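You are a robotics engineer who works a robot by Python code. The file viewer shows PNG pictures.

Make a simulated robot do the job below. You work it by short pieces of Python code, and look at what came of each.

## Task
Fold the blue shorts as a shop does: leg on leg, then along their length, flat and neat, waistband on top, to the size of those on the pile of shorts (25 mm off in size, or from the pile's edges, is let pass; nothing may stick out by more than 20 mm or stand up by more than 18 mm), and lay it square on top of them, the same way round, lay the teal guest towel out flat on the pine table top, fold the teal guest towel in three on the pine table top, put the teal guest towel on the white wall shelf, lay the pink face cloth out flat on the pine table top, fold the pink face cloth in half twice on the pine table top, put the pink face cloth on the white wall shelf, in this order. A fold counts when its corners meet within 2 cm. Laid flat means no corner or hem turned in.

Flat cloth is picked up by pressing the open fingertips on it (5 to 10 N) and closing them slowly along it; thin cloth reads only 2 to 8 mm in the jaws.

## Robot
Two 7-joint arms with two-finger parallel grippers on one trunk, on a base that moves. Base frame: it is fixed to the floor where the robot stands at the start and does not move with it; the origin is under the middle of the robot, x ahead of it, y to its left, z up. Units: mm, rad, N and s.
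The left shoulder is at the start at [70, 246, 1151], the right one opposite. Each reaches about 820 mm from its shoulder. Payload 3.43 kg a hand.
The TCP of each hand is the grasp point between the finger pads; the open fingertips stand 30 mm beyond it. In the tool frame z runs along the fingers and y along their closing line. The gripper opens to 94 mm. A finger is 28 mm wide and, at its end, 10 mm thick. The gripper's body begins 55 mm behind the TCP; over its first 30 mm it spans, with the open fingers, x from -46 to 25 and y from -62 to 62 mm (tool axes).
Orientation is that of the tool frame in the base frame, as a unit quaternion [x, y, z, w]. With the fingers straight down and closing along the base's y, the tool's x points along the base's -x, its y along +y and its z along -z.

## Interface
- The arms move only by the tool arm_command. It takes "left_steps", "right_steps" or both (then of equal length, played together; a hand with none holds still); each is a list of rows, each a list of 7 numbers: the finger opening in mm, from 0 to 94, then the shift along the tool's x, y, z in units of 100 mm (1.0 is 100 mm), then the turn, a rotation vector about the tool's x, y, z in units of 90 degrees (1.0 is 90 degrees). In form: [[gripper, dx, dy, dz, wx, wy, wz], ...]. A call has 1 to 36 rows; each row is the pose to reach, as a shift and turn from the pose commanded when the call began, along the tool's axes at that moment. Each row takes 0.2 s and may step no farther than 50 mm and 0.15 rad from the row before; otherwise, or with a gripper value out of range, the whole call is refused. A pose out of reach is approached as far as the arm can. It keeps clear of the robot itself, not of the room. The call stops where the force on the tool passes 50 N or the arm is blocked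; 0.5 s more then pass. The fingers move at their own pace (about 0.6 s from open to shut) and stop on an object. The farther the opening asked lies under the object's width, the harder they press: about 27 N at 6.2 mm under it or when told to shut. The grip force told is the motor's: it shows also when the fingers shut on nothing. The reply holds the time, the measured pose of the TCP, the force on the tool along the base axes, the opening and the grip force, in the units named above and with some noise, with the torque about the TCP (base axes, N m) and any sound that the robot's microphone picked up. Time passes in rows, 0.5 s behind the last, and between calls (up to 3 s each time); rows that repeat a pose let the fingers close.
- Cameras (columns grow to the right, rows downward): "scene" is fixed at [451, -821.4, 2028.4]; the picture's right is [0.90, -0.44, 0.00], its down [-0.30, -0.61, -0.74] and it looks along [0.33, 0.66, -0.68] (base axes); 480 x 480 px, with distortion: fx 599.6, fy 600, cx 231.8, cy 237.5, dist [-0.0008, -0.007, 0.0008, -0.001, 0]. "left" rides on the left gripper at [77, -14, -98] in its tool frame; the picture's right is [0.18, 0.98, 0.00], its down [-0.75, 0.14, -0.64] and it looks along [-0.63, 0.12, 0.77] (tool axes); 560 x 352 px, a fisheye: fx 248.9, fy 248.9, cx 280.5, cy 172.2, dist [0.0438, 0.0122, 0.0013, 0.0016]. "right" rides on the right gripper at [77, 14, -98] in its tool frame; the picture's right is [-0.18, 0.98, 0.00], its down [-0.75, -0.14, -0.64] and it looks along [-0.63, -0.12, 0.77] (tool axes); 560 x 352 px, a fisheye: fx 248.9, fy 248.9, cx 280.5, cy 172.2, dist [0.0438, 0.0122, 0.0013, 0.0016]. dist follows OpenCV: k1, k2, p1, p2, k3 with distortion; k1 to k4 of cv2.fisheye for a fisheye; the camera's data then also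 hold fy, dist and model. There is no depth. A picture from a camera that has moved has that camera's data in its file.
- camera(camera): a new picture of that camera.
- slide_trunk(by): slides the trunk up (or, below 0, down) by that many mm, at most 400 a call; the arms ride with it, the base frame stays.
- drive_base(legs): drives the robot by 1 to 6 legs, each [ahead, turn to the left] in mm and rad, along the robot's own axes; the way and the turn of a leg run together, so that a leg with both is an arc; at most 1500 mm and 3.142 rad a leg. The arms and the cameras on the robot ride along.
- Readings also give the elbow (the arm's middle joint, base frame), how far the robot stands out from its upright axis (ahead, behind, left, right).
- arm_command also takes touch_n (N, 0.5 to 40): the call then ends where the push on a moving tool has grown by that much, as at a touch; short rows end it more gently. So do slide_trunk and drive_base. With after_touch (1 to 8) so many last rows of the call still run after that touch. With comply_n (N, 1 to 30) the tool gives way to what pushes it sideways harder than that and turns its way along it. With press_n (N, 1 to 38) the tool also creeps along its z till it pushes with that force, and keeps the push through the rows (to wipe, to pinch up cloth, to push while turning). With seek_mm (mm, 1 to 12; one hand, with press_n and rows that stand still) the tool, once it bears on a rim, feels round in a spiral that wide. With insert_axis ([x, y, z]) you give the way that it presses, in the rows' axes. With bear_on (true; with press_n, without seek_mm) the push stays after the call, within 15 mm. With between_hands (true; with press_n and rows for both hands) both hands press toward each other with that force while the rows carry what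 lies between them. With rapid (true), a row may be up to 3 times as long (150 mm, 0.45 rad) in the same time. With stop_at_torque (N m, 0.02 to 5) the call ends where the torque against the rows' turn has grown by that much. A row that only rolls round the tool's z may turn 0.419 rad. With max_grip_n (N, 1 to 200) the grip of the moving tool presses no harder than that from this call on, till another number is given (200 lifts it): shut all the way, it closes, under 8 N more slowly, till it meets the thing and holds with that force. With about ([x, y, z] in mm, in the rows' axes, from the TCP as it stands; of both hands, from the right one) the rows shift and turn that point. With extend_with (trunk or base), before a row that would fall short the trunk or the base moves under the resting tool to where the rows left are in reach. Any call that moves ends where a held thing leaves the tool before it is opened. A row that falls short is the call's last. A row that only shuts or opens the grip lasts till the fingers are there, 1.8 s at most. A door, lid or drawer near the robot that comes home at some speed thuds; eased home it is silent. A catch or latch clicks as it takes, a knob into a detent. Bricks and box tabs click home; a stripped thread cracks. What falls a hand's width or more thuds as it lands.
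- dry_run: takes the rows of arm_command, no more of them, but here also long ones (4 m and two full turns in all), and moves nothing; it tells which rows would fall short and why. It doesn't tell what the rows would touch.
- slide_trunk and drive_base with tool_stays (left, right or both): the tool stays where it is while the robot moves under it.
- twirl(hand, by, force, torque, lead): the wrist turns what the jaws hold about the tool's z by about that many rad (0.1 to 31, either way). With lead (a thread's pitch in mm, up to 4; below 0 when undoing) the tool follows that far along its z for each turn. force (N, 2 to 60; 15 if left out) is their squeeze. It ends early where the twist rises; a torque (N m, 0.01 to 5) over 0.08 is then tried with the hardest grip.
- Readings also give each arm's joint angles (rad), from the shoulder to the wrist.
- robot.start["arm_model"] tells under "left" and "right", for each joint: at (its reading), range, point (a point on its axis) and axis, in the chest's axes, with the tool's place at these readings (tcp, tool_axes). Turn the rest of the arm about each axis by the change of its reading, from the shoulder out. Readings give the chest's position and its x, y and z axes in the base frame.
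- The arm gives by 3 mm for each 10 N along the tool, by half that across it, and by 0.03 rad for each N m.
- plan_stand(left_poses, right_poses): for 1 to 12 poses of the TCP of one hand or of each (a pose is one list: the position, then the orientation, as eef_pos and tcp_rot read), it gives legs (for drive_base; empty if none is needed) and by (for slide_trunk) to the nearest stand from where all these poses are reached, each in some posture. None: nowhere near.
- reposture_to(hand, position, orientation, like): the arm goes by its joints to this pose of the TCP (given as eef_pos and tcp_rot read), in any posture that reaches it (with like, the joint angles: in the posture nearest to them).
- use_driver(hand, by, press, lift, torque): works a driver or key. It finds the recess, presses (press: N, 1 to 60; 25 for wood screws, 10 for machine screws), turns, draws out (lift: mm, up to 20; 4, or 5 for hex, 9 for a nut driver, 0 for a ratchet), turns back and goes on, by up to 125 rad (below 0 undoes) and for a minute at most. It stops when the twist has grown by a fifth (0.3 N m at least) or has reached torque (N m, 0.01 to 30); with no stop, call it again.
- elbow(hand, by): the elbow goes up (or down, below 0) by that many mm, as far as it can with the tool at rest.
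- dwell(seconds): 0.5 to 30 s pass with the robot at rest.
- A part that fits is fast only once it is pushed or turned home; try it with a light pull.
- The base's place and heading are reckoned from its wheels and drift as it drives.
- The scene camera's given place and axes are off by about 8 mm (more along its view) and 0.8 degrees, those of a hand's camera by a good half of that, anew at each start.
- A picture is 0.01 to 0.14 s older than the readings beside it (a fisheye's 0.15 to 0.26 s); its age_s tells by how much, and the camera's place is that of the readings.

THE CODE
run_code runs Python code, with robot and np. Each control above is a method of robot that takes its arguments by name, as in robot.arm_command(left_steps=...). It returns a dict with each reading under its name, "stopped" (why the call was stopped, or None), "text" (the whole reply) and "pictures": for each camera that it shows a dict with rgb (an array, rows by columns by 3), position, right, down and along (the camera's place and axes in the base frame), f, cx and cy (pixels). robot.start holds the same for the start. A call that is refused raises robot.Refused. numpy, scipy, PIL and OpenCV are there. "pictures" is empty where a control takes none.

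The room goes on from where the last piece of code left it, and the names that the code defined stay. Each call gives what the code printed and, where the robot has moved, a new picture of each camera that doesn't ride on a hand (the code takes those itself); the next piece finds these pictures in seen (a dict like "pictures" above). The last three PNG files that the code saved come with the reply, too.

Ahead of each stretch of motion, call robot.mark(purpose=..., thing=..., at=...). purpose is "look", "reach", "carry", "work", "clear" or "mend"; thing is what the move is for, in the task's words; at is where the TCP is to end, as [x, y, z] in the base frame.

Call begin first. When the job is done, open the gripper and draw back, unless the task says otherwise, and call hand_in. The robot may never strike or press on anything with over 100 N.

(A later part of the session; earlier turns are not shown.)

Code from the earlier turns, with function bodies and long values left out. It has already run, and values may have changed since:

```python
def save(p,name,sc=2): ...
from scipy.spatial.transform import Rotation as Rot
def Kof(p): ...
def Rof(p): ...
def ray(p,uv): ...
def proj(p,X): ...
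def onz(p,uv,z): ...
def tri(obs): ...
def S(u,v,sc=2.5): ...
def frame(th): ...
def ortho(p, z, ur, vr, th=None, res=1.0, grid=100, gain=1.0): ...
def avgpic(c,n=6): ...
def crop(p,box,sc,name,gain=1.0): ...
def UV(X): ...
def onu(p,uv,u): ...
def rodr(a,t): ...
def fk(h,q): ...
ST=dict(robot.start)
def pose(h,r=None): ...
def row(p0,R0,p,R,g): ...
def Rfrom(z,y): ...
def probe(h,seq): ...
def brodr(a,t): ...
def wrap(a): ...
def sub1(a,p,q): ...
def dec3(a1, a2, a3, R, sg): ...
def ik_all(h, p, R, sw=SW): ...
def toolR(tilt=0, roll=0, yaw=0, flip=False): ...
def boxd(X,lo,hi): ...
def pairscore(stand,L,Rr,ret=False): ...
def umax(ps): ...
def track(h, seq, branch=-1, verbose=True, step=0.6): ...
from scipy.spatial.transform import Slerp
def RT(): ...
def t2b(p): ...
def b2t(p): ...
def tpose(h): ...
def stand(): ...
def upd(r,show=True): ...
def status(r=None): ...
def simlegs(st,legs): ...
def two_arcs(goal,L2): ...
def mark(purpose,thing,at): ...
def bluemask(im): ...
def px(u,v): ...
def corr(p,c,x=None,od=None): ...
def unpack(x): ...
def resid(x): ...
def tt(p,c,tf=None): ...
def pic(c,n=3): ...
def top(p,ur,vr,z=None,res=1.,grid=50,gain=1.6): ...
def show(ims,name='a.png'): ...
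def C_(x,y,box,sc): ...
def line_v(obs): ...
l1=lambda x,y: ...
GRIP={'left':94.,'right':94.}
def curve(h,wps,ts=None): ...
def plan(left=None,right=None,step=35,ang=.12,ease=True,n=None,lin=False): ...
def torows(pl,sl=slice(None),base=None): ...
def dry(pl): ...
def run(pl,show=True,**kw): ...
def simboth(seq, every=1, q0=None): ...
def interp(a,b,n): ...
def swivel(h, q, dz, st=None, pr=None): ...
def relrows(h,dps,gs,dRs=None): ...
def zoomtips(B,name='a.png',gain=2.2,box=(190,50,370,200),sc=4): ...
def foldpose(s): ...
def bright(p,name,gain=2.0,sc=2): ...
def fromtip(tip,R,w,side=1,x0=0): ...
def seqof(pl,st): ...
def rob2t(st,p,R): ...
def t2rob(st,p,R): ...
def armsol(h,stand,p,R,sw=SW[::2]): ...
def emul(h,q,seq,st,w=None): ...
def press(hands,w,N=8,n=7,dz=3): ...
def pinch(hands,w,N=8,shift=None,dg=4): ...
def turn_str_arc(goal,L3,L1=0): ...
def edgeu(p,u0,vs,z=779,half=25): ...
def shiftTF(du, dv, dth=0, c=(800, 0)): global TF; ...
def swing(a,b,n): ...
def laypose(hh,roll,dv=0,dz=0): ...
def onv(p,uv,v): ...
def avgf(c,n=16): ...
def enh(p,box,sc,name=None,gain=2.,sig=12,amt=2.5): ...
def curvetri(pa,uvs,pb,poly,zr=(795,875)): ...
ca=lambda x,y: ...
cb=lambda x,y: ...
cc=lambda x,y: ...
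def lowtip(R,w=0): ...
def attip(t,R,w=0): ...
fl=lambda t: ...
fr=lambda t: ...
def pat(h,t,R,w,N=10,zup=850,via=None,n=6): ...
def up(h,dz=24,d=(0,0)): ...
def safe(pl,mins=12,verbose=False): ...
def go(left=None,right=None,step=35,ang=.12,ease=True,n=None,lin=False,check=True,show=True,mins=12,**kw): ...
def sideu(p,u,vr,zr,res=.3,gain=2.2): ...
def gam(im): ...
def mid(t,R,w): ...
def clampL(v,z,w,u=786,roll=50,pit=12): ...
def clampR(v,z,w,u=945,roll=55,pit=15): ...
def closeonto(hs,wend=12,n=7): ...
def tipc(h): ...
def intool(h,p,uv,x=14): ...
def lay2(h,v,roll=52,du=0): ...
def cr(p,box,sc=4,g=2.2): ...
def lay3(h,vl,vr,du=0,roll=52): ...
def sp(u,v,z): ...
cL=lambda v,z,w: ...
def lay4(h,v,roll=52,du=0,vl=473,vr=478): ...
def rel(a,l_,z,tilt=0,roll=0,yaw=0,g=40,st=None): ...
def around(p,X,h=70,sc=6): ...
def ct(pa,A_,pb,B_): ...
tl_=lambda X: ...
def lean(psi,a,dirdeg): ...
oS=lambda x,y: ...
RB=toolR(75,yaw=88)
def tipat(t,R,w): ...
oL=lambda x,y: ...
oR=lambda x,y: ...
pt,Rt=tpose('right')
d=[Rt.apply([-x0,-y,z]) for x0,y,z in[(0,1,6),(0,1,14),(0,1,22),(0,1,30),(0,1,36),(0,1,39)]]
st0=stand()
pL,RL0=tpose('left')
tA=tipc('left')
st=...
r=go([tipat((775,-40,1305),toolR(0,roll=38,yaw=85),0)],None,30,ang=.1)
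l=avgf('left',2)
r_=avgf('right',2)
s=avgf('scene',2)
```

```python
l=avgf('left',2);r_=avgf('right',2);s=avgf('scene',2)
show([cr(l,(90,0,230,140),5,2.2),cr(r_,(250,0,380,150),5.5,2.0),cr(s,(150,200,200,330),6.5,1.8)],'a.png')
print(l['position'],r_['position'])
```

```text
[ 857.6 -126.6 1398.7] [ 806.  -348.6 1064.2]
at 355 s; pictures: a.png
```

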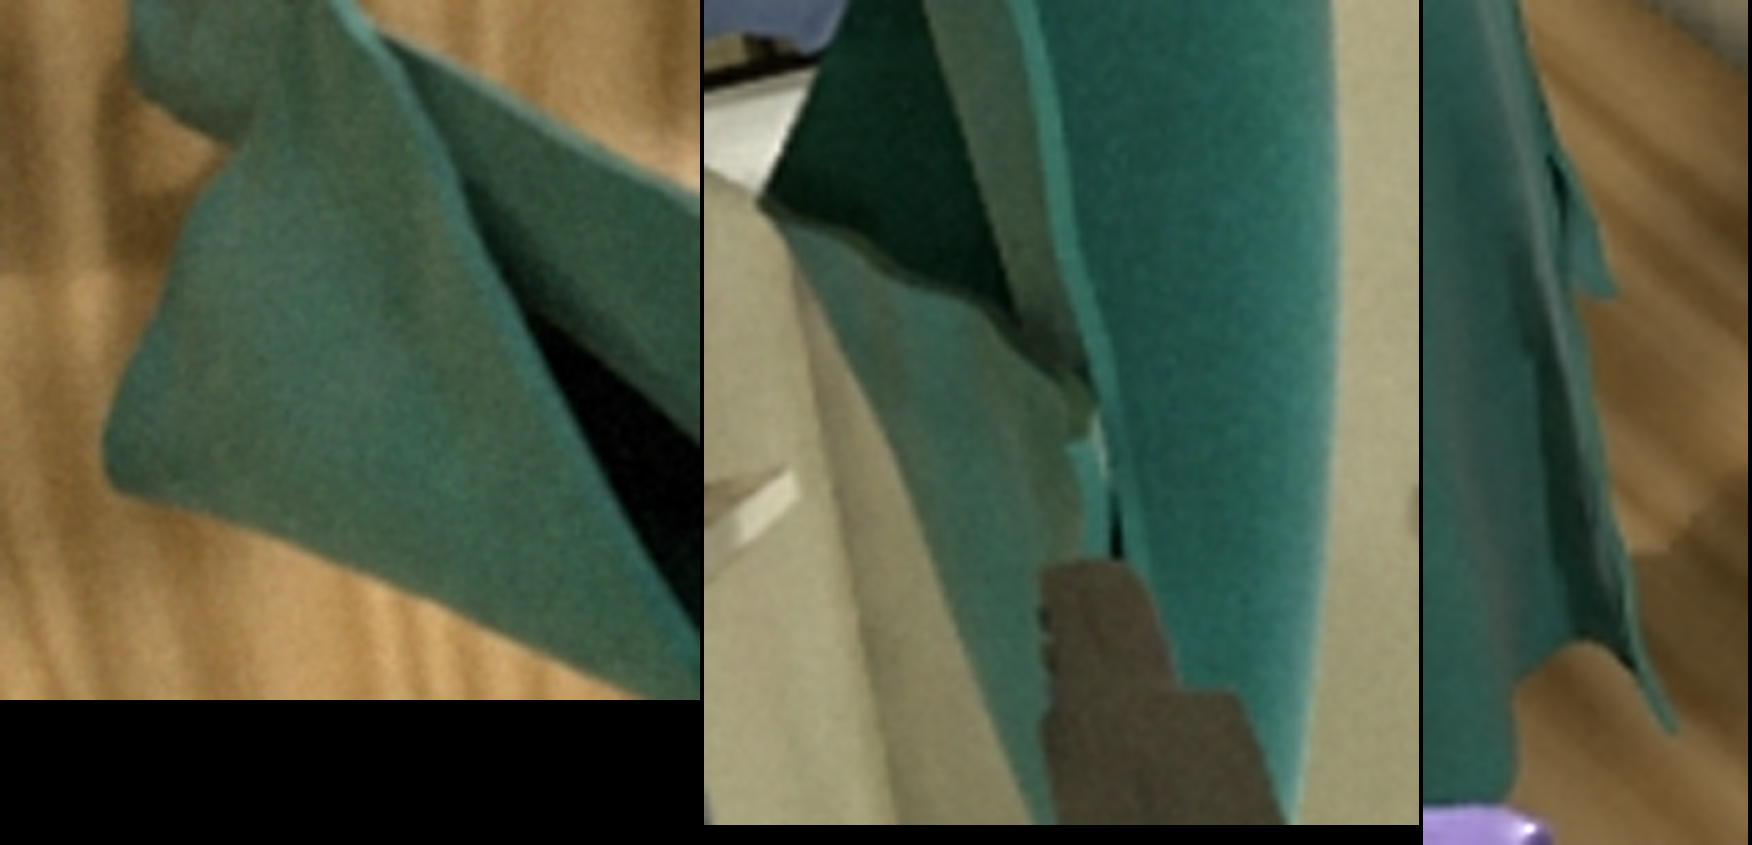

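```python
oL=lambda x,y:(l,[C_(x,y,(90,0),5)]);oR=lambda x,y:(r_,[C_(x-704,y,(250,0),5.5)]);oS=lambda x,y:(s,[C_(x-1423,y,(150,200),6.5)])
print('B',tri([oR(1072,443),oS(1615,295)]))
print('long edge');ct(oR,[(1138,540),(1118,440),(1095,350),(1065,250),(1030,30)],oS,[(1520,10),(1545,140),(1572,290),(1610,490),(1632,580),(1640,660),(1675,735)])
print('short');ct(oR,[(1095,500),(1098,550)],oS,[(1615,295),(1592,215),(1560,150),(1535,80)])
print('short L');ct(oL,[(345,5),(410,100),(470,220)],oS,[(1615,295),(1592,215),(1560,150),(1535,80),(1500,-50),(1450,-300)])
print('long L');ct(oL,[(385,35),(500,90),(690,190)],oR,[(1200,800),(1138,540),(1118,440),(1095,350),(1065,250),(1030,30)])
```

```text
B (array([ 793.9, -117.9, 1083.2]), [np.float64(1.9042135439366588), np.float64(1.904213543936717)])
long edge
   (1138, 540) [ 785.  -99. 1105.] 0.2 
   (1118, 440) [ 787.  -99. 1087.] 0.1 
   (1095, 350) [ 788.  -99. 1070.] 0.1 
   (1065, 250) [ 790.  -98. 1052.] 0.1 
   (1030, 30) [ 790. -104. 1014.] 0.2 
short
   (1095, 500) [ 793. -113. 1095.] 0.0 
   (1098, 550) [ 793. -109. 1104.] 0.0 
short L
   (345, 5) [ 793. -103. 1117.] 0.0 
   (410, 100) [ 791.  -87. 1154.] 0.0 
   (470, 220) [ 792.  -72. 1192.] 0.0 
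long L
   (385, 35) [ 784.  -96. 1114.] 0.1 
   (500, 90) [ 777.  -88. 1161.] 1.6 
   (690, 190) [ 761.  -66. 1177.] 16.5
at 355 s; pictures: none, as the robot has not moved
```

```python
rA=r_
RB=toolR(88,yaw=90)
Rw=[tipat((803,-165,1092),toolR(82,yaw=89),34),tipat((795,-118,1086),RB,28)]
mark('reach','teal guest towel',Rw[-1][0])
r=go(None,Rw,20)
r_=avgf('right',3);s=avgf('scene',3)
show([cr(r_,(200,20,360,200),4.6,2.2),cr(s,(160,215,220,275),12,1.8)],'a.png')
```

```text
safe {'right': {'shelf': 48}} gap 248 Eend {'right': array([ 619., -604., 1200.])}
dry 6 every row is in reach
extra {"right joints allow a turn about the tool's z of": [5.585, -1.92]}
L [ 792.8  -41.8 1329.8] z [-0.61, 0.05, -0.79] y [-0.79, 0.06, 0.62] F [ 0.6  1.  -0.8] w 2.9 g 26.9 elb [ 672.  184. 1449.] q [ 2.4  0.3  1.1  1.3  1.  -2.9 -2.5]
R [ 794.9 -148.1 1087.3] z [-0.0, 1.0, -0.04] y [-1.0, -0.0, -0.0] F [-0.4 -2.2  0.3] w 28.4 g 0.1 elb [ 619. -604. 1201.] q [ 1.3  1.1  1.4  2.1  0.2 -0.6 -1.9]
stand [ 399.9 -112.1    0.7 1251.7] t 356.6
at 357 s; pictures: scene, a.png
```

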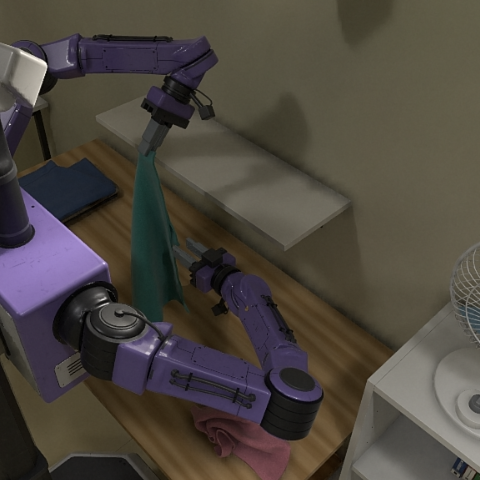

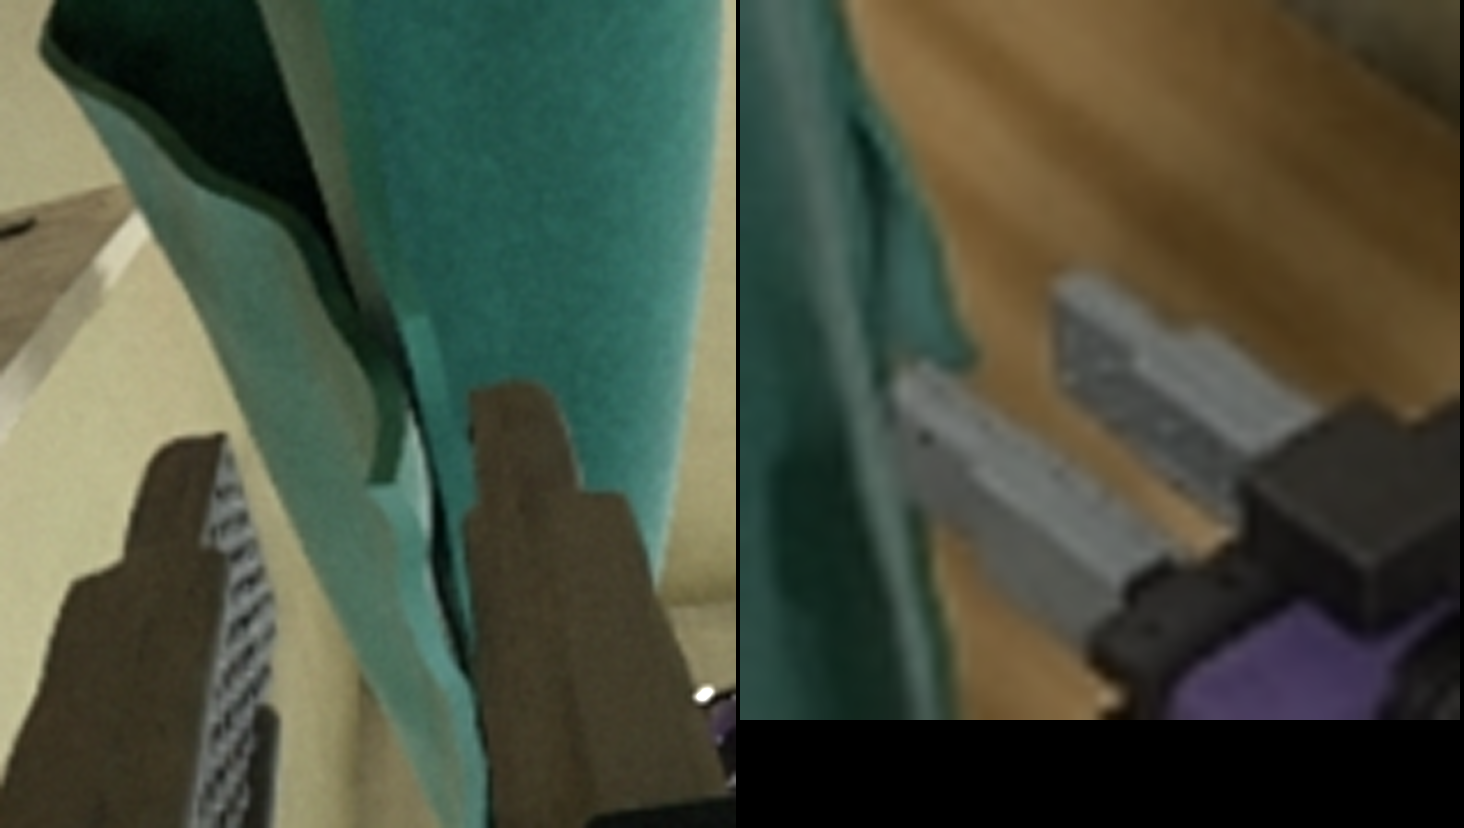

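```python
pt,Rt=tpose('right');tl_=lambda X:Rt.inv().apply(X-pt).round(1)
sc=lambda x,y:np.array(C_(x-740,y,(160,215),12))
Pn=proj(s,pt+Rt.apply([[-14,14.2,30],[-14,-14.2,30]]));off=(Pn-np.array([sc(912,358),sc(1056,280)]));print(off);off=off.mean(0)
oS=lambda x,y:(s,[sc(x,y)+off]);oR=lambda x,y:(r_,[C_(x,y,(200,20),4.6)])
X,e=tri([oR(380,485),oS(975,362)]);print(X,e,tl_(X))
X,e=tri([oR(380,485),(rA,[C_(1072-704,443,(250,0),5.5)])]);print(X,e,tl_(X))
ct(oR,[(460,600),(440,450),(420,330),(365,240)],oS,[(835,20),(860,200),(890,350),(925,520),(950,700)])
```

```text
[[ 0.8 -2.8]
 [-1.7 -2.1]]
[ 795.1 -112.1 1084.3] [np.float64(0.8737247891136141), np.float64(0.8737247891133448)] [ 1.6 -0.3 36.2]
[ 794.9 -109.4 1085.1] [np.float64(0.3257404900740977), np.float64(0.3257404900739641)] [ 0.8 -0.1 38.7]
   (460, 600) [ 787.  -92. 1117.] 0.0 [-31.5   7.8  54.5]
   (440, 450) [ 786.  -99. 1086.] 0.0 [-1.   8.8 49.3]
   (420, 330) [ 786. -103. 1066.] 0.0 [19.1  9.1 46.3]
   (365, 240) [ 791.  -96. 1055.] 0.0 [30.6  3.7 53.4]
at 357 s; pictures: none, as the robot has not moved
```

```python
pt,Rt=tpose('right')
d=[Rt.apply([1,0,z]) for z in(7,15,21,21,21,21,21,21)]
r=upd(robot.arm_command(right_steps=relrows('right',d,[28,28,28,22,14,0,0,0])),False);GRIP['right']=0;print(r['stopped'],ST['right_width'],ST['right_gripper_force'])
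mark('work','teal guest towel',pt+[15,-45,15])
r=go(None,[(pt+[12,-35,12],Rt,0)],18,check=False)
r_=avgf('right',2);s=avgf('scene',2)
show([cr(r_,(200,20,360,200),4.6,2.2),cr(s,(130,140,230,330),4.4,1.8)],'a.png')
```

```text
None 3.8 26.7
extra {"right joints allow a turn about the tool's z of": [5.411, -1.745]}
L [ 792.7  -42.3 1329.6] z [-0.61, 0.05, -0.79] y [-0.79, 0.07, 0.61] F [ 1.1 -1.2 -3.7] w 2.9 g 27.2 elb [ 672.  185. 1448.] q [ 2.4  0.3  1.1  1.3  1.  -2.9 -2.5]
R [ 806.8 -182.2 1100.2] z [-0.0, 1.0, -0.03] y [-1.0, -0.0, -0.01] F [-1.3  0.7  3.4] w 3.6 g 27.3 elb [ 601. -615. 1212.] q [ 1.3  1.2  1.4  2.1  0.3 -0.8 -1.8]
stand [ 399.9 -112.1    0.7 1251.7] t 365.6
at 366 s; pictures: scene, a.png
```

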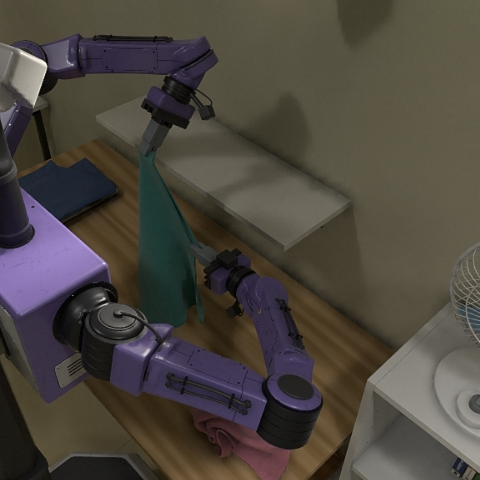

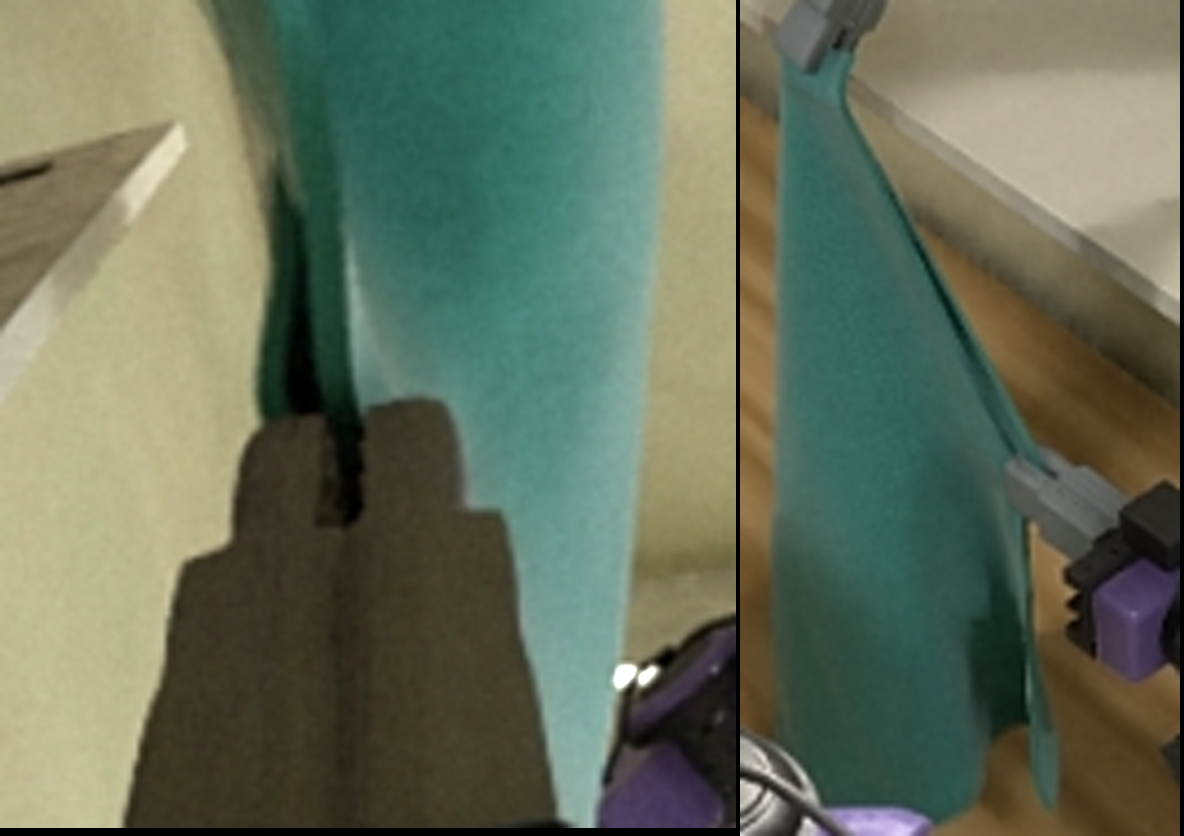

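```python
mark('mend','teal guest towel',tpose('right')[0]+[0,-14,0])
d=[(0,0,0),(0,-2,0),(0,-5,0),(0,-9,0),(0,-12,0),(0,-14,0)]
r=upd(robot.arm_command(right_steps=relrows('right',d,[0]*6),max_grip_n=1.5));print(r['stopped'])
r_=avgf('right',2);s=avgf('scene',2)
show([cr(r_,(200,20,360,200),4.6,2.2),cr(s,(130,140,230,330),4.4,1.8)],'a.png')
```

```text
extra {"right joints allow a turn about the tool's z of": [5.411, -1.745]}
L [ 792.7  -42.1 1329.8] z [-0.61, 0.05, -0.79] y [-0.79, 0.07, 0.62] F [ 0.9  0.1 -1.9] w 2.9 g 26.9 elb [ 672.  184. 1448.] q [ 2.4  0.3  1.1  1.3  1.  -2.9 -2.5]
R [ 806.7 -196.6 1099.3] z [-0.0, 1.0, -0.04] y [-1.0, -0.0, -0.01] F [-0.5 -0.5  2.3] w 4.1 g 1.4 elb [ 593. -620. 1216.] q [ 1.3  1.2  1.4  2.1  0.3 -0.8 -1.8]
stand [ 399.9 -112.1    0.7 1251.7] t 367.6
None
at 368 s; pictures: scene, a.png
```

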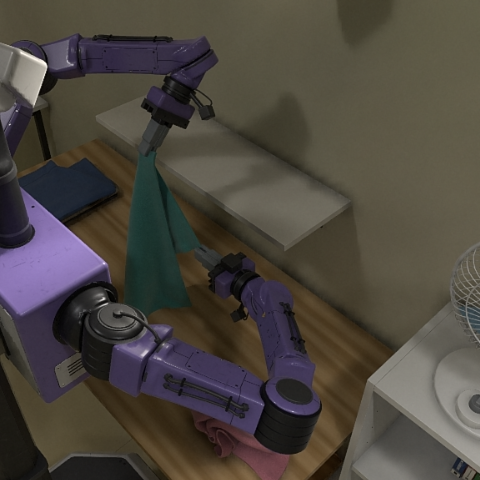

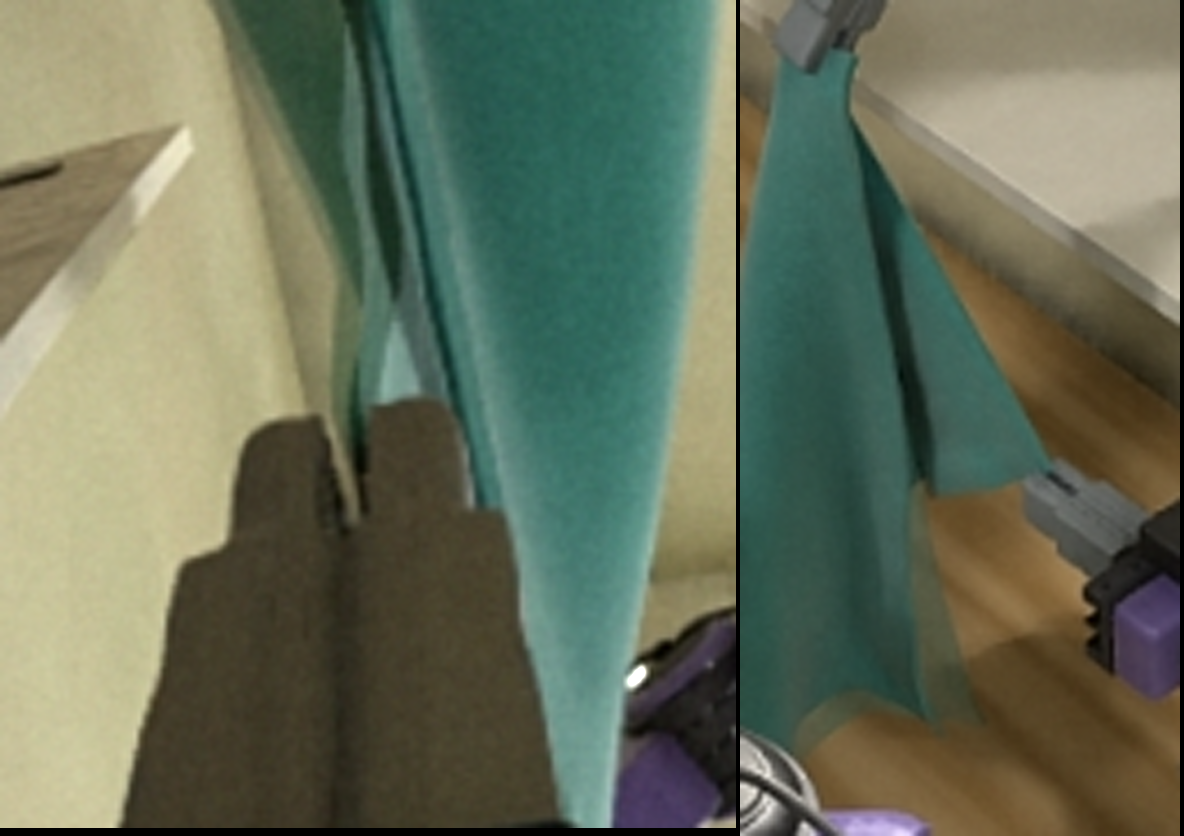

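```python
mark('work','teal guest towel',tpose('right')[0]+[0,0,15])
r=upd(robot.arm_command(right_steps=relrows('right',[(0,0,3),(0,0,8),(0,0,13),(0,0,15)],[0]*4),max_grip_n=200));print(r['stopped'])
r_=avgf('right',2)
show([st(cr(r_,(230,80,330,170),8,1))],'a.png')
print(tipc('left'),tipc('right'),np.linalg.norm(tipc('left')-tipc('right')))
```

```text
extra {"right joints allow a turn about the tool's z of": [5.236, -1.745]}
L [ 792.5  -42.  1329.9] z [-0.61, 0.05, -0.79] y [-0.79, 0.06, 0.62] F [-0.   0.9 -0.4] w 2.9 g 27.3 elb [ 672.  184. 1449.] q [ 2.4  0.3  1.1  1.3  1.  -2.9 -2.5]
R [ 807.2 -196.5 1113.8] z [-0.0, 1.0, -0.04] y [-1.0, -0.0, -0.01] F [-0.2 -1.8  0.4] w 2.4 g 26.8 elb [ 590. -621. 1221.] q [ 1.4  1.2  1.4  2.1  0.2 -0.8 -1.8]
stand [ 399.9 -112.1    0.7 1251.7] t 369.3
None
Traceback (most recent call last):
  File "code148", line 4, in <module>
    show([st(cr(r_,(230,80,330,170),8,1))],'a.png')
          ~~^^^^^^^^^^^^^^^^^^^^^^^^^^^^^
TypeError: 'tuple' object is not callable
at 370 s; pictures: scene
```

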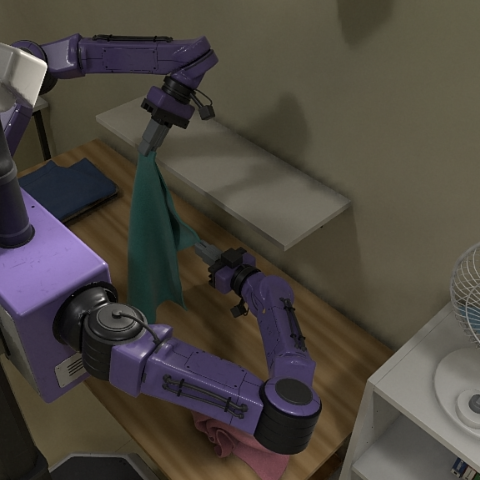

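```python
def stretch(im,lo=1,hi=99.5):
    im=im.astype(np.float32);a,b=np.percentile(im,[lo,hi]);return np.clip((im-a)/(b-a)*255,0,255).astype(np.uint8)
def around(p,X,h=70,sc=6):
    c=proj(p,np.array([X],float))[0].round().astype(int);x0=int(np.clip(c[0]-h,0,p['rgb'].shape[1]-2*h));y0=int(np.clip(c[1]-h,0,p['rgb'].shape[0]-2*h));b=(x0,y0,x0+2*h,y0+2*h)
    return stretch(cr(p,b,sc,1.)),b
def fw(psi,fwd,side):
    # yaw psi, then lean sideways (fingers toward +v), then forward (fingers toward +u)
    return Rot.from_euler('y',-fwd,degrees=True)*Rot.from_euler('x',side,degrees=True)*toolR(0,yaw=psi)
tA,tB=tipc('left'),tipc('right');R0L,R0R=tpose('left')[1],tpose('right')[1]
def spread(tAe,D,RLe,RRe,n=5):
    r0=tB-tA;r1=np.array([0,-D,0.]);sl=Slerp([0,1],Rot.concatenate([R0L,RLe]));sr=Slerp([0,1],Rot.concatenate([R0R,RRe]));Lw=[];Rw=[]
    for f in np.arange(1,n+1)/n:
        a=tA+(np.array(tAe)-tA)*np.array([f**1.5,f,f]);d=r0/np.linalg.norm(r0)*(1-f)+r1/D*f;d*=(np.linalg.norm(r0)*(1-f)+D*f)/np.linalg.norm(d)
        Lw.append(tipat(a,sl([f])[0],0));Rw.append(tipat(a+d,sr([f])[0],0))
    return Lw,Rw
for psi,fwd,side in[(60,10,0),(75,10,0),(60,10,-15),(45,10,0),(60,0,15)]:
    Lw,Rw=spread((650,-5,1380),215,fw(psi,fwd,side),fw(90,15,32));pl=plan(Lw,Rw,30,ang=.12);print(psi,fwd,side)
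    q=simboth(seqof(pl,stand()),every=50);print(q)
st1=(280,-112,.7,1122)
for psi,fwd,side in[(90,40,0),(110,40,0),(130,40,0),(90,40,-25),(90,40,25),(110,40,25)]:
    seq=[];ra=Slerp([0,1],Rot.concatenate([fw(60,0,15),fw(psi,fwd,side)]));rb=Slerp([0,1],Rot.concatenate([fw(90,15,32),fw(90,40,20)]))
    for f in np.linspace(0,1,14):
        t=np.array([530+f*515,-5,1250-460*min(1,f*1.1)]);seq.append((st1,tipat(t,ra([min(1,f*1.3)])[0],0)[:2],tipat(t+[0,-215,0],rb([f])[0],0)[:2]))
    print(psi,fwd,side);print(simboth(seq,every=4,q0=q))
```

```text
60 10 0
0 gap 251 | l shelf 219 mg 0.03 err 0 E [ 675.  189. 1448.] | r shelf 72 mg 0.38 err 0 E [ 586. -624. 1225.]
13 gap 172 | l shelf 396 mg 0.29 err 0 E [ 603.  298. 1451.] | r shelf 393 mg 0.30 err 0 E [ 561. -609. 1368.]
{'left': array([ 2.5,  0.7,  1.8,  2. ,  0.3, -2.5, -2.7]), 'right': array([ 2.4,  1.2,  1.9,  2.2, -0.1, -1.8,  0.4])}
75 10 0
0 gap 252 | l shelf 220 mg 0.04 err 0 E [ 675.  190. 1448.] | r shelf 72 mg 0.38 err 0 E [ 586. -624. 1225.]
13 gap 172 | l shelf 402 mg 0.35 err 0 E [ 582.  301. 1461.] | r shelf 393 mg 0.30 err 0 E [ 561. -609. 1368.]
{'left': array([ 2.6,  0.7,  1.7,  2. ,  0.3, -2.4, -2.6]), 'right': array([ 2.4,  1.2,  1.9,  2.2, -0.1, -1.8,  0.4])}
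60 10 -15
0 gap 252 | l shelf 220 mg 0.04 err 0 E [ 675.  191. 1447.] | r shelf 72 mg 0.38 err 0 E [ 586. -624. 1225.]
13 gap 198 | l shelf 372 mg 0.09 err 0 E [ 607.  335. 1410.] | r shelf 393 mg 0.30 err 0 E [ 561. -609. 1368.]
{'left': array([ 2.3,  0.8,  2. ,  2. ,  0.1, -2.3, -2.9]), 'right': array([ 2.4,  1.2,  1.9,  2.2, -0.1, -1.8,  0.4])}
45 10 0
0 gap 251 | l shelf 220 mg 0.03 err 0 E [ 675.  189. 1448.] | r shelf 72 mg 0.38 err 0 E [ 586. -624. 1225.]
13 gap 172 | l shelf 379 mg 0.18 err 0 E [ 623.  292. 1440.] | r shelf 393 mg 0.30 err 0 E [ 561. -609. 1368.]
{'left': array([ 2.4,  0.7,  1.9,  2. ,  0.4, -2.6, -2.8]), 'right': array([ 2.4,  1.2,  1.9,  2.2, -0.1, -1.8,  0.4])}
60 0 15
0 gap 251 | l shelf 219 mg 0.02 err 0 E [ 674.  188. 1449.] | r shelf 72 mg 0.38 err 0 E [ 586. -624. 1225.]
13 gap 142 | l shelf 390 mg 0.03 err 0 E [ 582.  251. 1493.] | r shelf 393 mg 0.30 err 0 E [ 561. -609. 1368.]
{'left': array([ 2.7,  0.5,  1.5,  1.8,  0.7, -2.8, -2.6]), 'right': array([ 2.4,  1.2,  1.9,  2.2, -0.1, -1.8,  0.4])}
90 40 0
0 gap 142 | l shelf 400 mg 0.03 err 0 E [ 462.  251. 1363.] | r shelf 413 mg 0.30 err 0 E [ 441. -609. 1239.]
4 gap 155 | l shelf 221 mg 0.24 err 0 E [ 589.  282. 1188.] | r shelf 226 mg 0.18 err 0 E [ 474. -616. 1180.]
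8 gap 159 | l shelf 115 mg 0.01 err 13 E [ 590.  295. 1123.] | r shelf 110 mg 0.54 err 0 E [ 542. -578. 1130.]
12 gap 158 | l shelf 108 mg 0.01 err 21 E [ 631.  111. 1179.] | r shelf 123 mg 0.92 err 0 E [ 611. -473. 1056.]
13 gap 163 | l shelf 92 mg 0.01 err 69 E [ 630.   87. 1170.] | r shelf 115 mg 0.78 err 0 E [ 623. -435. 1047.]
{'left': array([ 1.8, -0.2,  0.2,  1. , -1.5, -0.3, -3. ]), 'right': array([ 1.3,  0.4,  1.5,  0.9, -1.5, -0.6, -1. ])}
110 40 0
0 gap 142 | l shelf 400 mg 0.03 err 0 E [ 462.  251. 1363.] | r shelf 413 mg 0.30 err 0 E [ 441. -609. 1239.]
4 gap 158 | l shelf 220 mg 0.34 err 0 E [ 584.  288. 1192.] | r shelf 226 mg 0.18 err 0 E [ 474. -616. 1180.]
8 gap 160 | l shelf 111 mg 0.19 err 0 E [ 579.  268. 1007.] | r shelf 110 mg 0.54 err 0 E [ 542. -578. 1130.]
12 gap 154 | l shelf 121 mg 0.01 err 0 E [ 617.  207. 1043.] | r shelf 123 mg 0.92 err 0 E [ 611. -473. 1056.]
13 gap 156 | l shelf 101 mg 0.01 err 15 E [ 638.  137. 1120.] | r shelf 115 mg 0.78 err 0 E [ 623. -435. 1047.]
{'left': array([ 1.6,  0.1,  0.7,  0.9, -1.6, -0.6, -3. ]), 'right': array([ 1.3,  0.4,  1.5,  0.9, -1.5, -0.6, -1. ])}
130 40 0
0 gap 142 | l shelf 400 mg 0.03 err 0 E [ 462.  251. 1363.] | r shelf 413 mg 0.30 err 0 E [ 441. -609. 1239.]
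4 gap 161 | l shelf 218 mg 0.43 err 0 E [ 578.  295. 1197.] | r shelf 226 mg 0.18 err 0 E [ 474. -616. 1180.]
8 gap 162 | l shelf 111 mg 0.46 err 0 E [ 582.  287. 1042.] | r shelf 110 mg 0.54 err 0 E [ 542. -578. 1130.]
12 gap 154 | l shelf 121 mg 0.23 err 0 E [601. 200. 996.] | r shelf 123 mg 0.92 err 0 E [ 611. -473. 1056.]
13 gap 153 | l shelf 111 mg 0.06 err 0 E [ 615.  158. 1011.] | r shelf 115 mg 0.78 err 0 E [ 623. -435. 1047.]
{'left': array([ 1.1,  0.2,  1.9,  0.8, -2.2, -1.1, -2.9]), 'right': array([ 1.3,  0.4,  1.5,  0.9, -1.5, -0.6, -1. ])}
90 40 -25
0 gap 142 | l shelf 400 mg 0.03 err 0 E [ 462.  251. 1363.] | r shelf 413 mg 0.30 err 0 E [ 441. -609. 1239.]
4 gap 172 | l shelf 218 mg 0.31 err 0 E [ 586.  299. 1150.] | r shelf 226 mg 0.18 err 0 E [ 474. -616. 1180.]
8 gap 170 | l shelf 121 mg 0.01 err 111 E [561. 222. 946.] | r shelf 110 mg 0.54 err 0 E [ 542. -578. 1130.]
12 gap 196 | l shelf 115 mg 0.09 err 0 E [ 634.  164. 1161.] | r shelf 123 mg 0.92 err 0 E [ 611. -473. 1056.]
13 gap 195 | l shelf 103 mg 0.32 err 0 E [ 638.  122. 1126.] | r shelf 115 mg 0.78 err 0 E [ 623. -435. 1047.]
{'left': array([ 1.7, -0. ,  0.1,  0.8, -2.3,  0.4, -2.7]), 'right': array([ 1.3,  0.4,  1.5,  0.9, -1.5, -0.6, -1. ])}
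90 40 25
0 gap 142 | l shelf 400 mg 0.03 err 0 E [ 462.  251. 1363.] | r shelf 413 mg 0.30 err 0 E [ 441. -609. 1239.]
4 gap 130 | l shelf 221 mg 0.17 err 0 E [ 589.  258. 1227.] | r shelf 226 mg 0.18 err 0 E [ 474. -616. 1180.]
8 gap 109 | l shelf 113 mg 0.14 err 0 E [ 605.  206. 1009.] | r shelf 110 mg 0.54 err 0 E [ 542. -578. 1130.]
12 gap 92 | l shelf 125 mg 0.01 err 9 E [ 631.   81. 1095.] | r shelf 123 mg 0.92 err 0 E [ 611. -473. 1056.]
13 gap 110 | l shelf 115 mg 0.01 err 61 E [ 631.   80. 1089.] | r shelf 115 mg 0.78 err 0 E [ 623. -435. 1047.]
{'left': array([ 1.5, -0.1,  0.8,  0.7, -1.6, -1.2, -3. ]), 'right': array([ 1.3,  0.4,  1.5,  0.9, -1.5, -0.6, -1. ])}
110 40 25
0 gap 142 | l shelf 400 mg 0.03 err 0 E [ 462.  251. 1363.] | r shelf 413 mg 0.30 err 0 E [ 441. -609. 1239.]
4 gap 135 | l shelf 222 mg 0.26 err 0 E [ 585.  264. 1229.] | r shelf 226 mg 0.18 err 0 E [ 474. -616. 1180.]
8 gap 112 | l shelf 114 mg 0.41 err 0 E [ 615.  227. 1058.] | r shelf 110 mg 0.54 err 0 E [ 542. -578. 1130.]
12 gap 89 | l shelf 131 mg 0.21 err 0 E [ 619.  100. 1026.] | r shelf 123 mg 0.92 err 0 E [ 611. -473. 1056.]
13 gap 96 | l shelf 122 mg 0.01 err 18 E [ 609.   35. 1044.] | r shelf 115 mg 0.78 err 0 E [ 623. -435. 1047.]
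{'left': array([ 1.3, -0.3,  0.9,  0.2, -1.6, -1.2, -3. ]), 'right': array([ 1.3,  0.4,  1.5,  0.9, -1.5, -0.6, -1. ])}
at 370 s; pictures: none, as the robot has not moved
```

```python
Lw,Rw=spread((650,-5,1380),212,fw(50,10,0),fw(90,15,32))
mark('work','teal guest towel',Rw[-1][0])
r=go(Lw,Rw,26,ang=.11);print(r['stopped'])
l=avgf('left',2);r_=avgf('right',2);s=avgf('scene',2)
show([cr(l,(0,0,560,352),1.7,2.0),cr(r_,(0,0,560,352),1.7,1.8)],'a.png')
show([cr(s,(20,100,260,380),3.6,1.8)],'b.png')
```

```text
safe {'left': {}, 'right': {'shelf': 60}} gap 169 Eend {'left': array([ 617.,  294., 1444.]), 'right': array([ 562., -608., 1370.])}
dry 16 every row is in reach
extra {"left joints allow a turn about the tool's z of": [0.524, -6.283], "right joints allow a turn about the tool's z of": [2.793, -3.84]}
L [ 645.3   -4.5 1409.5] z [0.17, -0.0, -0.99] y [-0.75, 0.65, -0.13] F [-0.5  0.4 -0.8] w 2.9 g 26.9 elb [ 615.  295. 1441.] q [ 2.4  0.7  1.9  2.   0.3 -2.6 -2.8]
R [ 643.6 -233.8 1405.1] z [0.22, 0.53, -0.82] y [-0.97, -0.0, -0.26] F [ 0.1 -1.2 -0.9] w 2.4 g 27.1 elb [ 560. -608. 1371.] q [ 2.5  1.1  1.9  2.2 -0.1 -1.8  0.3]
stand [ 399.9 -112.1    0.7 1251.1] t 374.2
None
at 375 s; pictures: scene, a.png, b.png
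```

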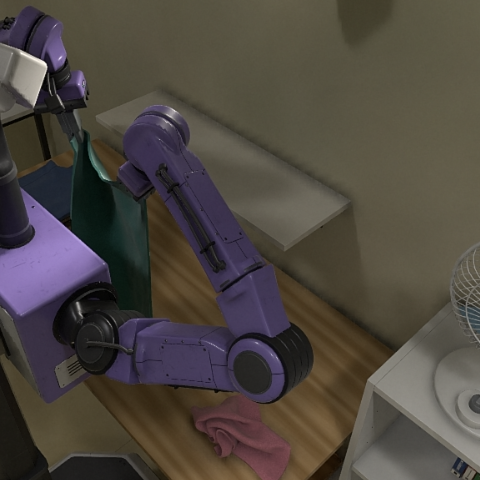

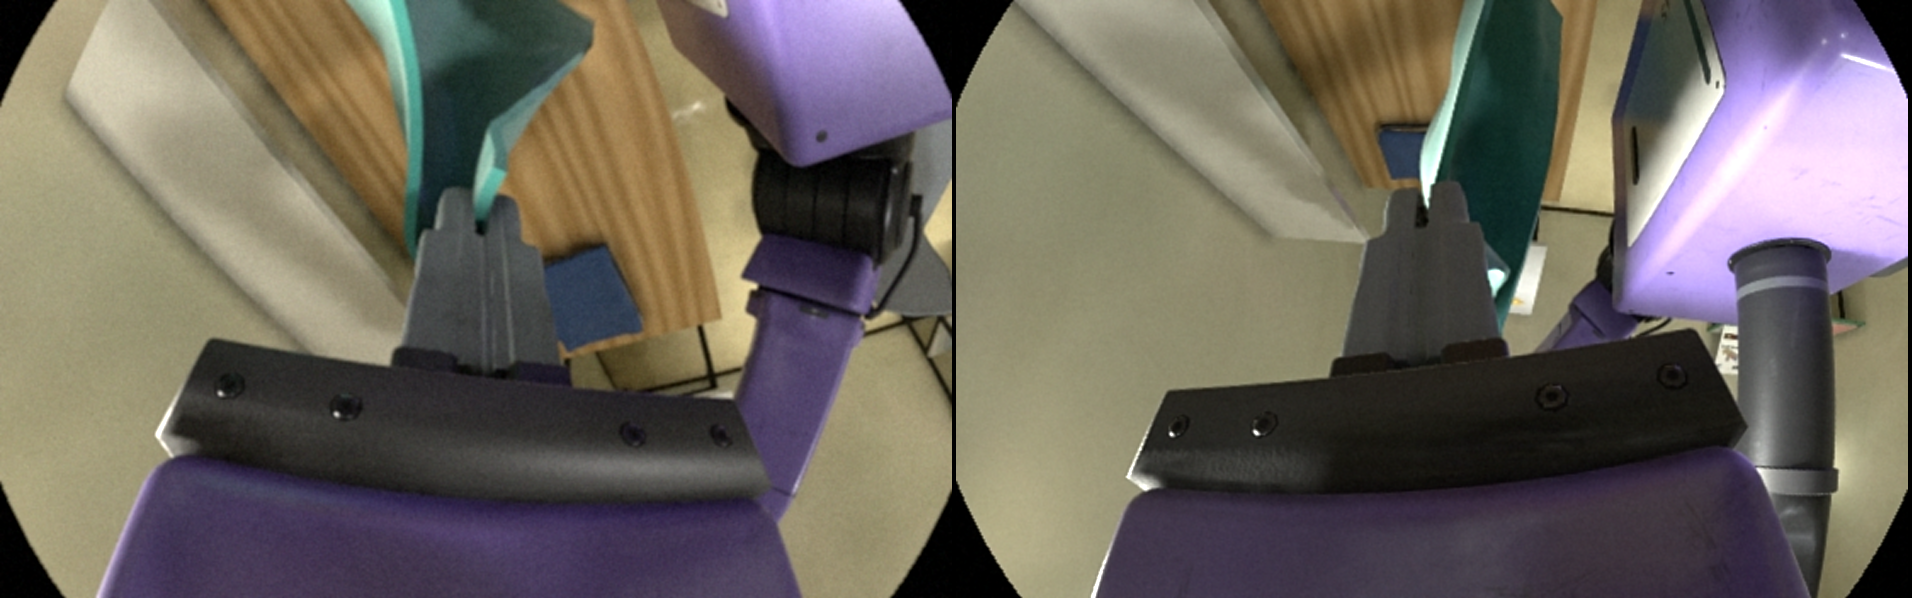

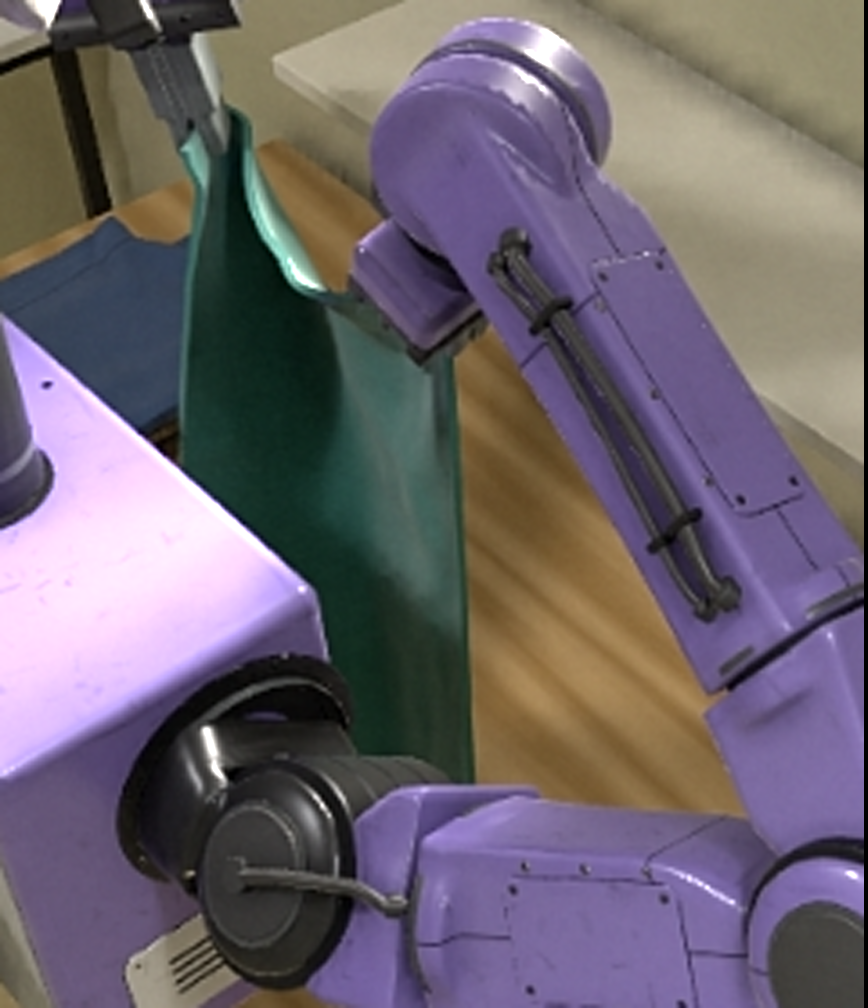

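```python
stA=(210,-112,.7,1101);stB=(360,-112,.7,1101)
def laypath(psis,sideL=0,D=225,fe=28):
    pts=[(475,1170),(530,1075),(650,965),(790,865),(895,805)];Lw=[];Rw=[]
    for i,((u,z),ps) in enumerate(zip(pts,psis)):
        f=(i+1)/5;d=212+(D-212)*min(1,f*3)
        Lw.append(tipat((u,-111+d/2,z),fw(ps,10+(fe-10)*f,sideL*f),0));Rw.append(tipat((u,-111-d/2,z),fw(90,15+(fe-15)*f,32+0*f),0))
    return Lw,Rw
def densify(W0,W,n=4):
    out=[];prev=W0
    for w in W:
        sl=Slerp([0,1],Rot.concatenate([prev[1],w[1]]))
        out+=[(prev[0]+(w[0]-prev[0])*f,sl([f])[0]) for f in np.arange(1,n+1)/n];prev=w
    return out
sh=np.array([-190,-2.3,-150]);L0=(tpose('left')[0]+sh,tpose('left')[1]);R0=(tpose('right')[0]+sh,tpose('right')[1])
for psis,sd in[((58,68,80,90,95),0),((58,68,80,95,110),0),((55,60,68,75,80),12),((60,75,90,100,105),12)]:
    Lw,Rw=laypath(psis,sd);a=densify(L0,Lw);b=densify(R0,Rw)
    seq=[(stA,x,y) for x,y in zip(a,b)]+[(stB,(a[-1][0]+[150,0,0],a[-1][1]),(b[-1][0]+[150,0,0],b[-1][1]))]
    print(psis,sd);print(simboth(seq,every=3))
```

```text
(58, 68, 80, 90, 95) 0
0 gap 172 | l shelf 464 mg 0.24 err 0 E [ 435.  297. 1284.] | r shelf 463 mg 0.25 err 0 E [ 367. -614. 1210.]
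3 gap 177 | l shelf 444 mg 0.30 err 0 E [ 447.  310. 1259.] | r shelf 442 mg 0.11 err 0 E [ 358. -625. 1186.]
6 gap 179 | l shelf 393 mg 0.19 err 0 E [ 473.  321. 1210.] | r shelf 386 mg 0.01 err 13 E [ 374. -630. 1142.]
9 gap 182 | l shelf 320 mg 0.18 err 0 E [ 494.  325. 1139.] | r shelf 319 mg 0.01 err 0 E [ 388. -628. 1084.]
12 gap 182 | l shelf 242 mg 0.17 err 0 E [ 505.  313. 1065.] | r shelf 243 mg 0.28 err 0 E [ 420. -607. 1040.]
15 gap 185 | l shelf 184 mg 0.01 err 23 E [ 521.  289. 1065.] | r shelf 182 mg 0.44 err 0 E [ 461. -562.  997.]
18 gap 204 | l shelf 151 mg 0.01 err 75 E [ 543.  230. 1169.] | r shelf 146 mg 0.44 err 0 E [ 495. -512.  976.]
20 gap 215 | l shelf 40 mg 0.01 err 101 E [ 698.  203. 1180.] | r shelf 99 mg 0.43 err 0 E [ 657. -491.  973.]
{'left': array([ 1.9,  0.3,  0.7,  1.4, -1.6, -0.9, -3. ]), 'right': array([ 1. ,  0.6,  2.1,  1.3, -1.5, -1.1, -1. ])}
(58, 68, 80, 95, 110) 0
0 gap 172 | l shelf 464 mg 0.24 err 0 E [ 435.  297. 1284.] | r shelf 463 mg 0.25 err 0 E [ 367. -614. 1210.]
3 gap 177 | l shelf 444 mg 0.30 err 0 E [ 447.  310. 1259.] | r shelf 442 mg 0.11 err 0 E [ 358. -625. 1186.]
6 gap 179 | l shelf 393 mg 0.19 err 0 E [ 473.  321. 1210.] | r shelf 386 mg 0.01 err 13 E [ 374. -630. 1142.]
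9 gap 182 | l shelf 320 mg 0.18 err 0 E [ 494.  325. 1139.] | r shelf 319 mg 0.01 err 0 E [ 388. -628. 1084.]
12 gap 182 | l shelf 242 mg 0.19 err 0 E [ 505.  313. 1066.] | r shelf 243 mg 0.28 err 0 E [ 420. -607. 1040.]
15 gap 182 | l shelf 179 mg 0.01 err 0 E [ 516.  278. 1017.] | r shelf 182 mg 0.44 err 0 E [ 461. -562.  997.]
18 gap 184 | l shelf 139 mg 0.01 err 5 E [ 549.  238. 1114.] | r shelf 146 mg 0.44 err 0 E [ 495. -512.  976.]
20 gap 186 | l shelf 55 mg 0.01 err 12 E [ 704.  223. 1096.] | r shelf 99 mg 0.43 err 0 E [ 657. -491.  973.]
{'left': array([ 1.6,  0.4,  1.2,  1.3, -1.6, -1.1, -3. ]), 'right': array([ 1. ,  0.6,  2.1,  1.3, -1.5, -1.1, -1. ])}
(55, 60, 68, 75, 80) 12
0 gap 171 | l shelf 464 mg 0.23 err 0 E [ 434.  296. 1286.] | r shelf 463 mg 0.25 err 0 E [ 367. -614. 1210.]
3 gap 172 | l shelf 444 mg 0.28 err 0 E [ 448.  303. 1266.] | r shelf 442 mg 0.11 err 0 E [ 358. -625. 1186.]
6 gap 172 | l shelf 393 mg 0.22 err 0 E [ 479.  307. 1220.] | r shelf 386 mg 0.01 err 13 E [ 374. -630. 1142.]
9 gap 171 | l shelf 320 mg 0.22 err 0 E [ 508.  305. 1149.] | r shelf 319 mg 0.01 err 0 E [ 388. -628. 1084.]
12 gap 167 | l shelf 242 mg 0.15 err 0 E [ 522.  288. 1065.] | r shelf 243 mg 0.28 err 0 E [ 420. -607. 1040.]
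15 gap 173 | l shelf 185 mg 0.01 err 56 E [515. 232. 964.] | r shelf 182 mg 0.44 err 0 E [ 461. -562.  997.]
18 gap 181 | l shelf 164 mg 0.01 err 100 E [ 554.  210. 1149.] | r shelf 146 mg 0.44 err 0 E [ 495. -512.  976.]
20 gap 199 | l shelf 48 mg 0.01 err 138 E [ 706.  189. 1165.] | r shelf 99 mg 0.43 err 0 E [ 657. -491.  973.]
{'left': array([ 1.9,  0.2,  0.8,  1.4, -1.6, -1.2, -3. ]), 'right': array([ 1. ,  0.6,  2.1,  1.3, -1.5, -1.1, -1. ])}
(60, 75, 90, 100, 105) 12
0 gap 171 | l shelf 464 mg 0.25 err 0 E [ 433.  296. 1286.] | r shelf 463 mg 0.25 err 0 E [ 367. -614. 1210.]
3 gap 172 | l shelf 444 mg 0.34 err 0 E [ 444.  305. 1269.] | r shelf 442 mg 0.11 err 0 E [ 358. -625. 1186.]
6 gap 172 | l shelf 393 mg 0.21 err 0 E [ 470.  311. 1230.] | r shelf 386 mg 0.01 err 13 E [ 374. -630. 1142.]
9 gap 171 | l shelf 320 mg 0.22 err 0 E [ 499.  309. 1171.] | r shelf 319 mg 0.01 err 0 E [ 388. -628. 1084.]
12 gap 167 | l shelf 242 mg 0.43 err 0 E [ 520.  294. 1102.] | r shelf 243 mg 0.28 err 0 E [ 420. -607. 1040.]
15 gap 164 | l shelf 179 mg 0.27 err 0 E [ 536.  257. 1048.] | r shelf 182 mg 0.44 err 0 E [ 461. -562.  997.]
18 gap 159 | l shelf 139 mg 0.08 err 1 E [ 549.  210. 1029.] | r shelf 146 mg 0.44 err 0 E [ 495. -512.  976.]
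20 gap 158 | l shelf 70 mg 0.02 err 0 E [ 703.  187. 1025.] | r shelf 99 mg 0.43 err 0 E [ 657. -491.  973.]
{'left': array([ 1.3,  0.3,  1.7,  1.1, -1.9, -1.6, -3. ]), 'right': array([ 1. ,  0.6,  2.1,  1.3, -1.5, -1.1, -1. ])}
at 375 s; pictures: none, as the robot has not moved
```

```python
mark('work','teal guest towel',(895,0,835))
r=upd(robot.drive_base(legs=[[-190,0]]),False);print(r['stopped'],stand())
r=upd(robot.slide_trunk(by=-150),False);print(r['stopped'],tipc('left'),tipc('right'))
pts=[(478,1170),(535,1075),(655,965),(790,868),(890,808)];vc=(tipc('left')[1]+tipc('right')[1])/2
Lw=[];Rw=[]
for (u,z),ps,fl,sl_,fr,sr_,d in zip(pts,(60,76,92,104,112),(12,16,20,25,28),(2,5,8,10,12),(10,8,14,22,28),(26,18,22,28,32),(216,220,220,218,216)):
    Lw.append(tipat((u,vc+d/2,z),fw(ps,fl,sl_),0));Rw.append(tipat((u,vc-d/2,z),fw(90,fr,sr_),0))
r=go(Lw,Rw,24,ang=.1);print(r['stopped'])
l=avgf('left',3);r_=avgf('right',3);s=avgf('scene',3)
show([cr(l,(0,0,560,352),1.7,2.0),cr(r_,(0,0,560,352),1.7,1.8)],'a.png')
show([top(s,(450,1000),(-350,150),z=783,res=.6,gain=2.2),cr(s,(40,220,300,440),3.6,1.8)],'b.png')
```

```text
None (np.float64(208.61554620386428), np.float64(-116.90361055608652), np.float64(0.6048808956147081), 1251.1)
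None [ 462.5   -7.  1229.7] [ 460.8 -219.9 1230.7]
safe {'left': {'table': 74}, 'right': {'table': 55}} gap 146 Eend {'left': array([ 552.,  185., 1028.]), 'right': array([ 523., -512., 1041.])}
dry 31 every row is in reach
extra {"left joints allow a turn about the tool's z of": [0.175, -6.109], "right joints allow a turn about the tool's z of": [5.411, -1.92]}
L [875.1 -12.1 832.8] z [0.46, 0.21, -0.86] y [-0.78, -0.36, -0.5] F [-1.4 -0.6 -0.7] w 2.9 g 27.1 elb [ 553.  184. 1032.] q [ 1.3  0.3  1.7  1.2 -1.8 -1.6 -2.8]
R [ 877.8 -237.5  829.4] z [0.4, 0.53, -0.75] y [-0.89, 0.0, -0.47] F [-0.8 -0.6 -0.8] w 2.4 g 27.2 elb [ 524. -510. 1042.] q [ 1.3  0.7  1.6  1.3 -1.2 -0.8 -1. ]
stand [ 208.6 -117.     0.6 1101. ] t 387.0
None
at 388 s; pictures: scene, a.png, b.png
```

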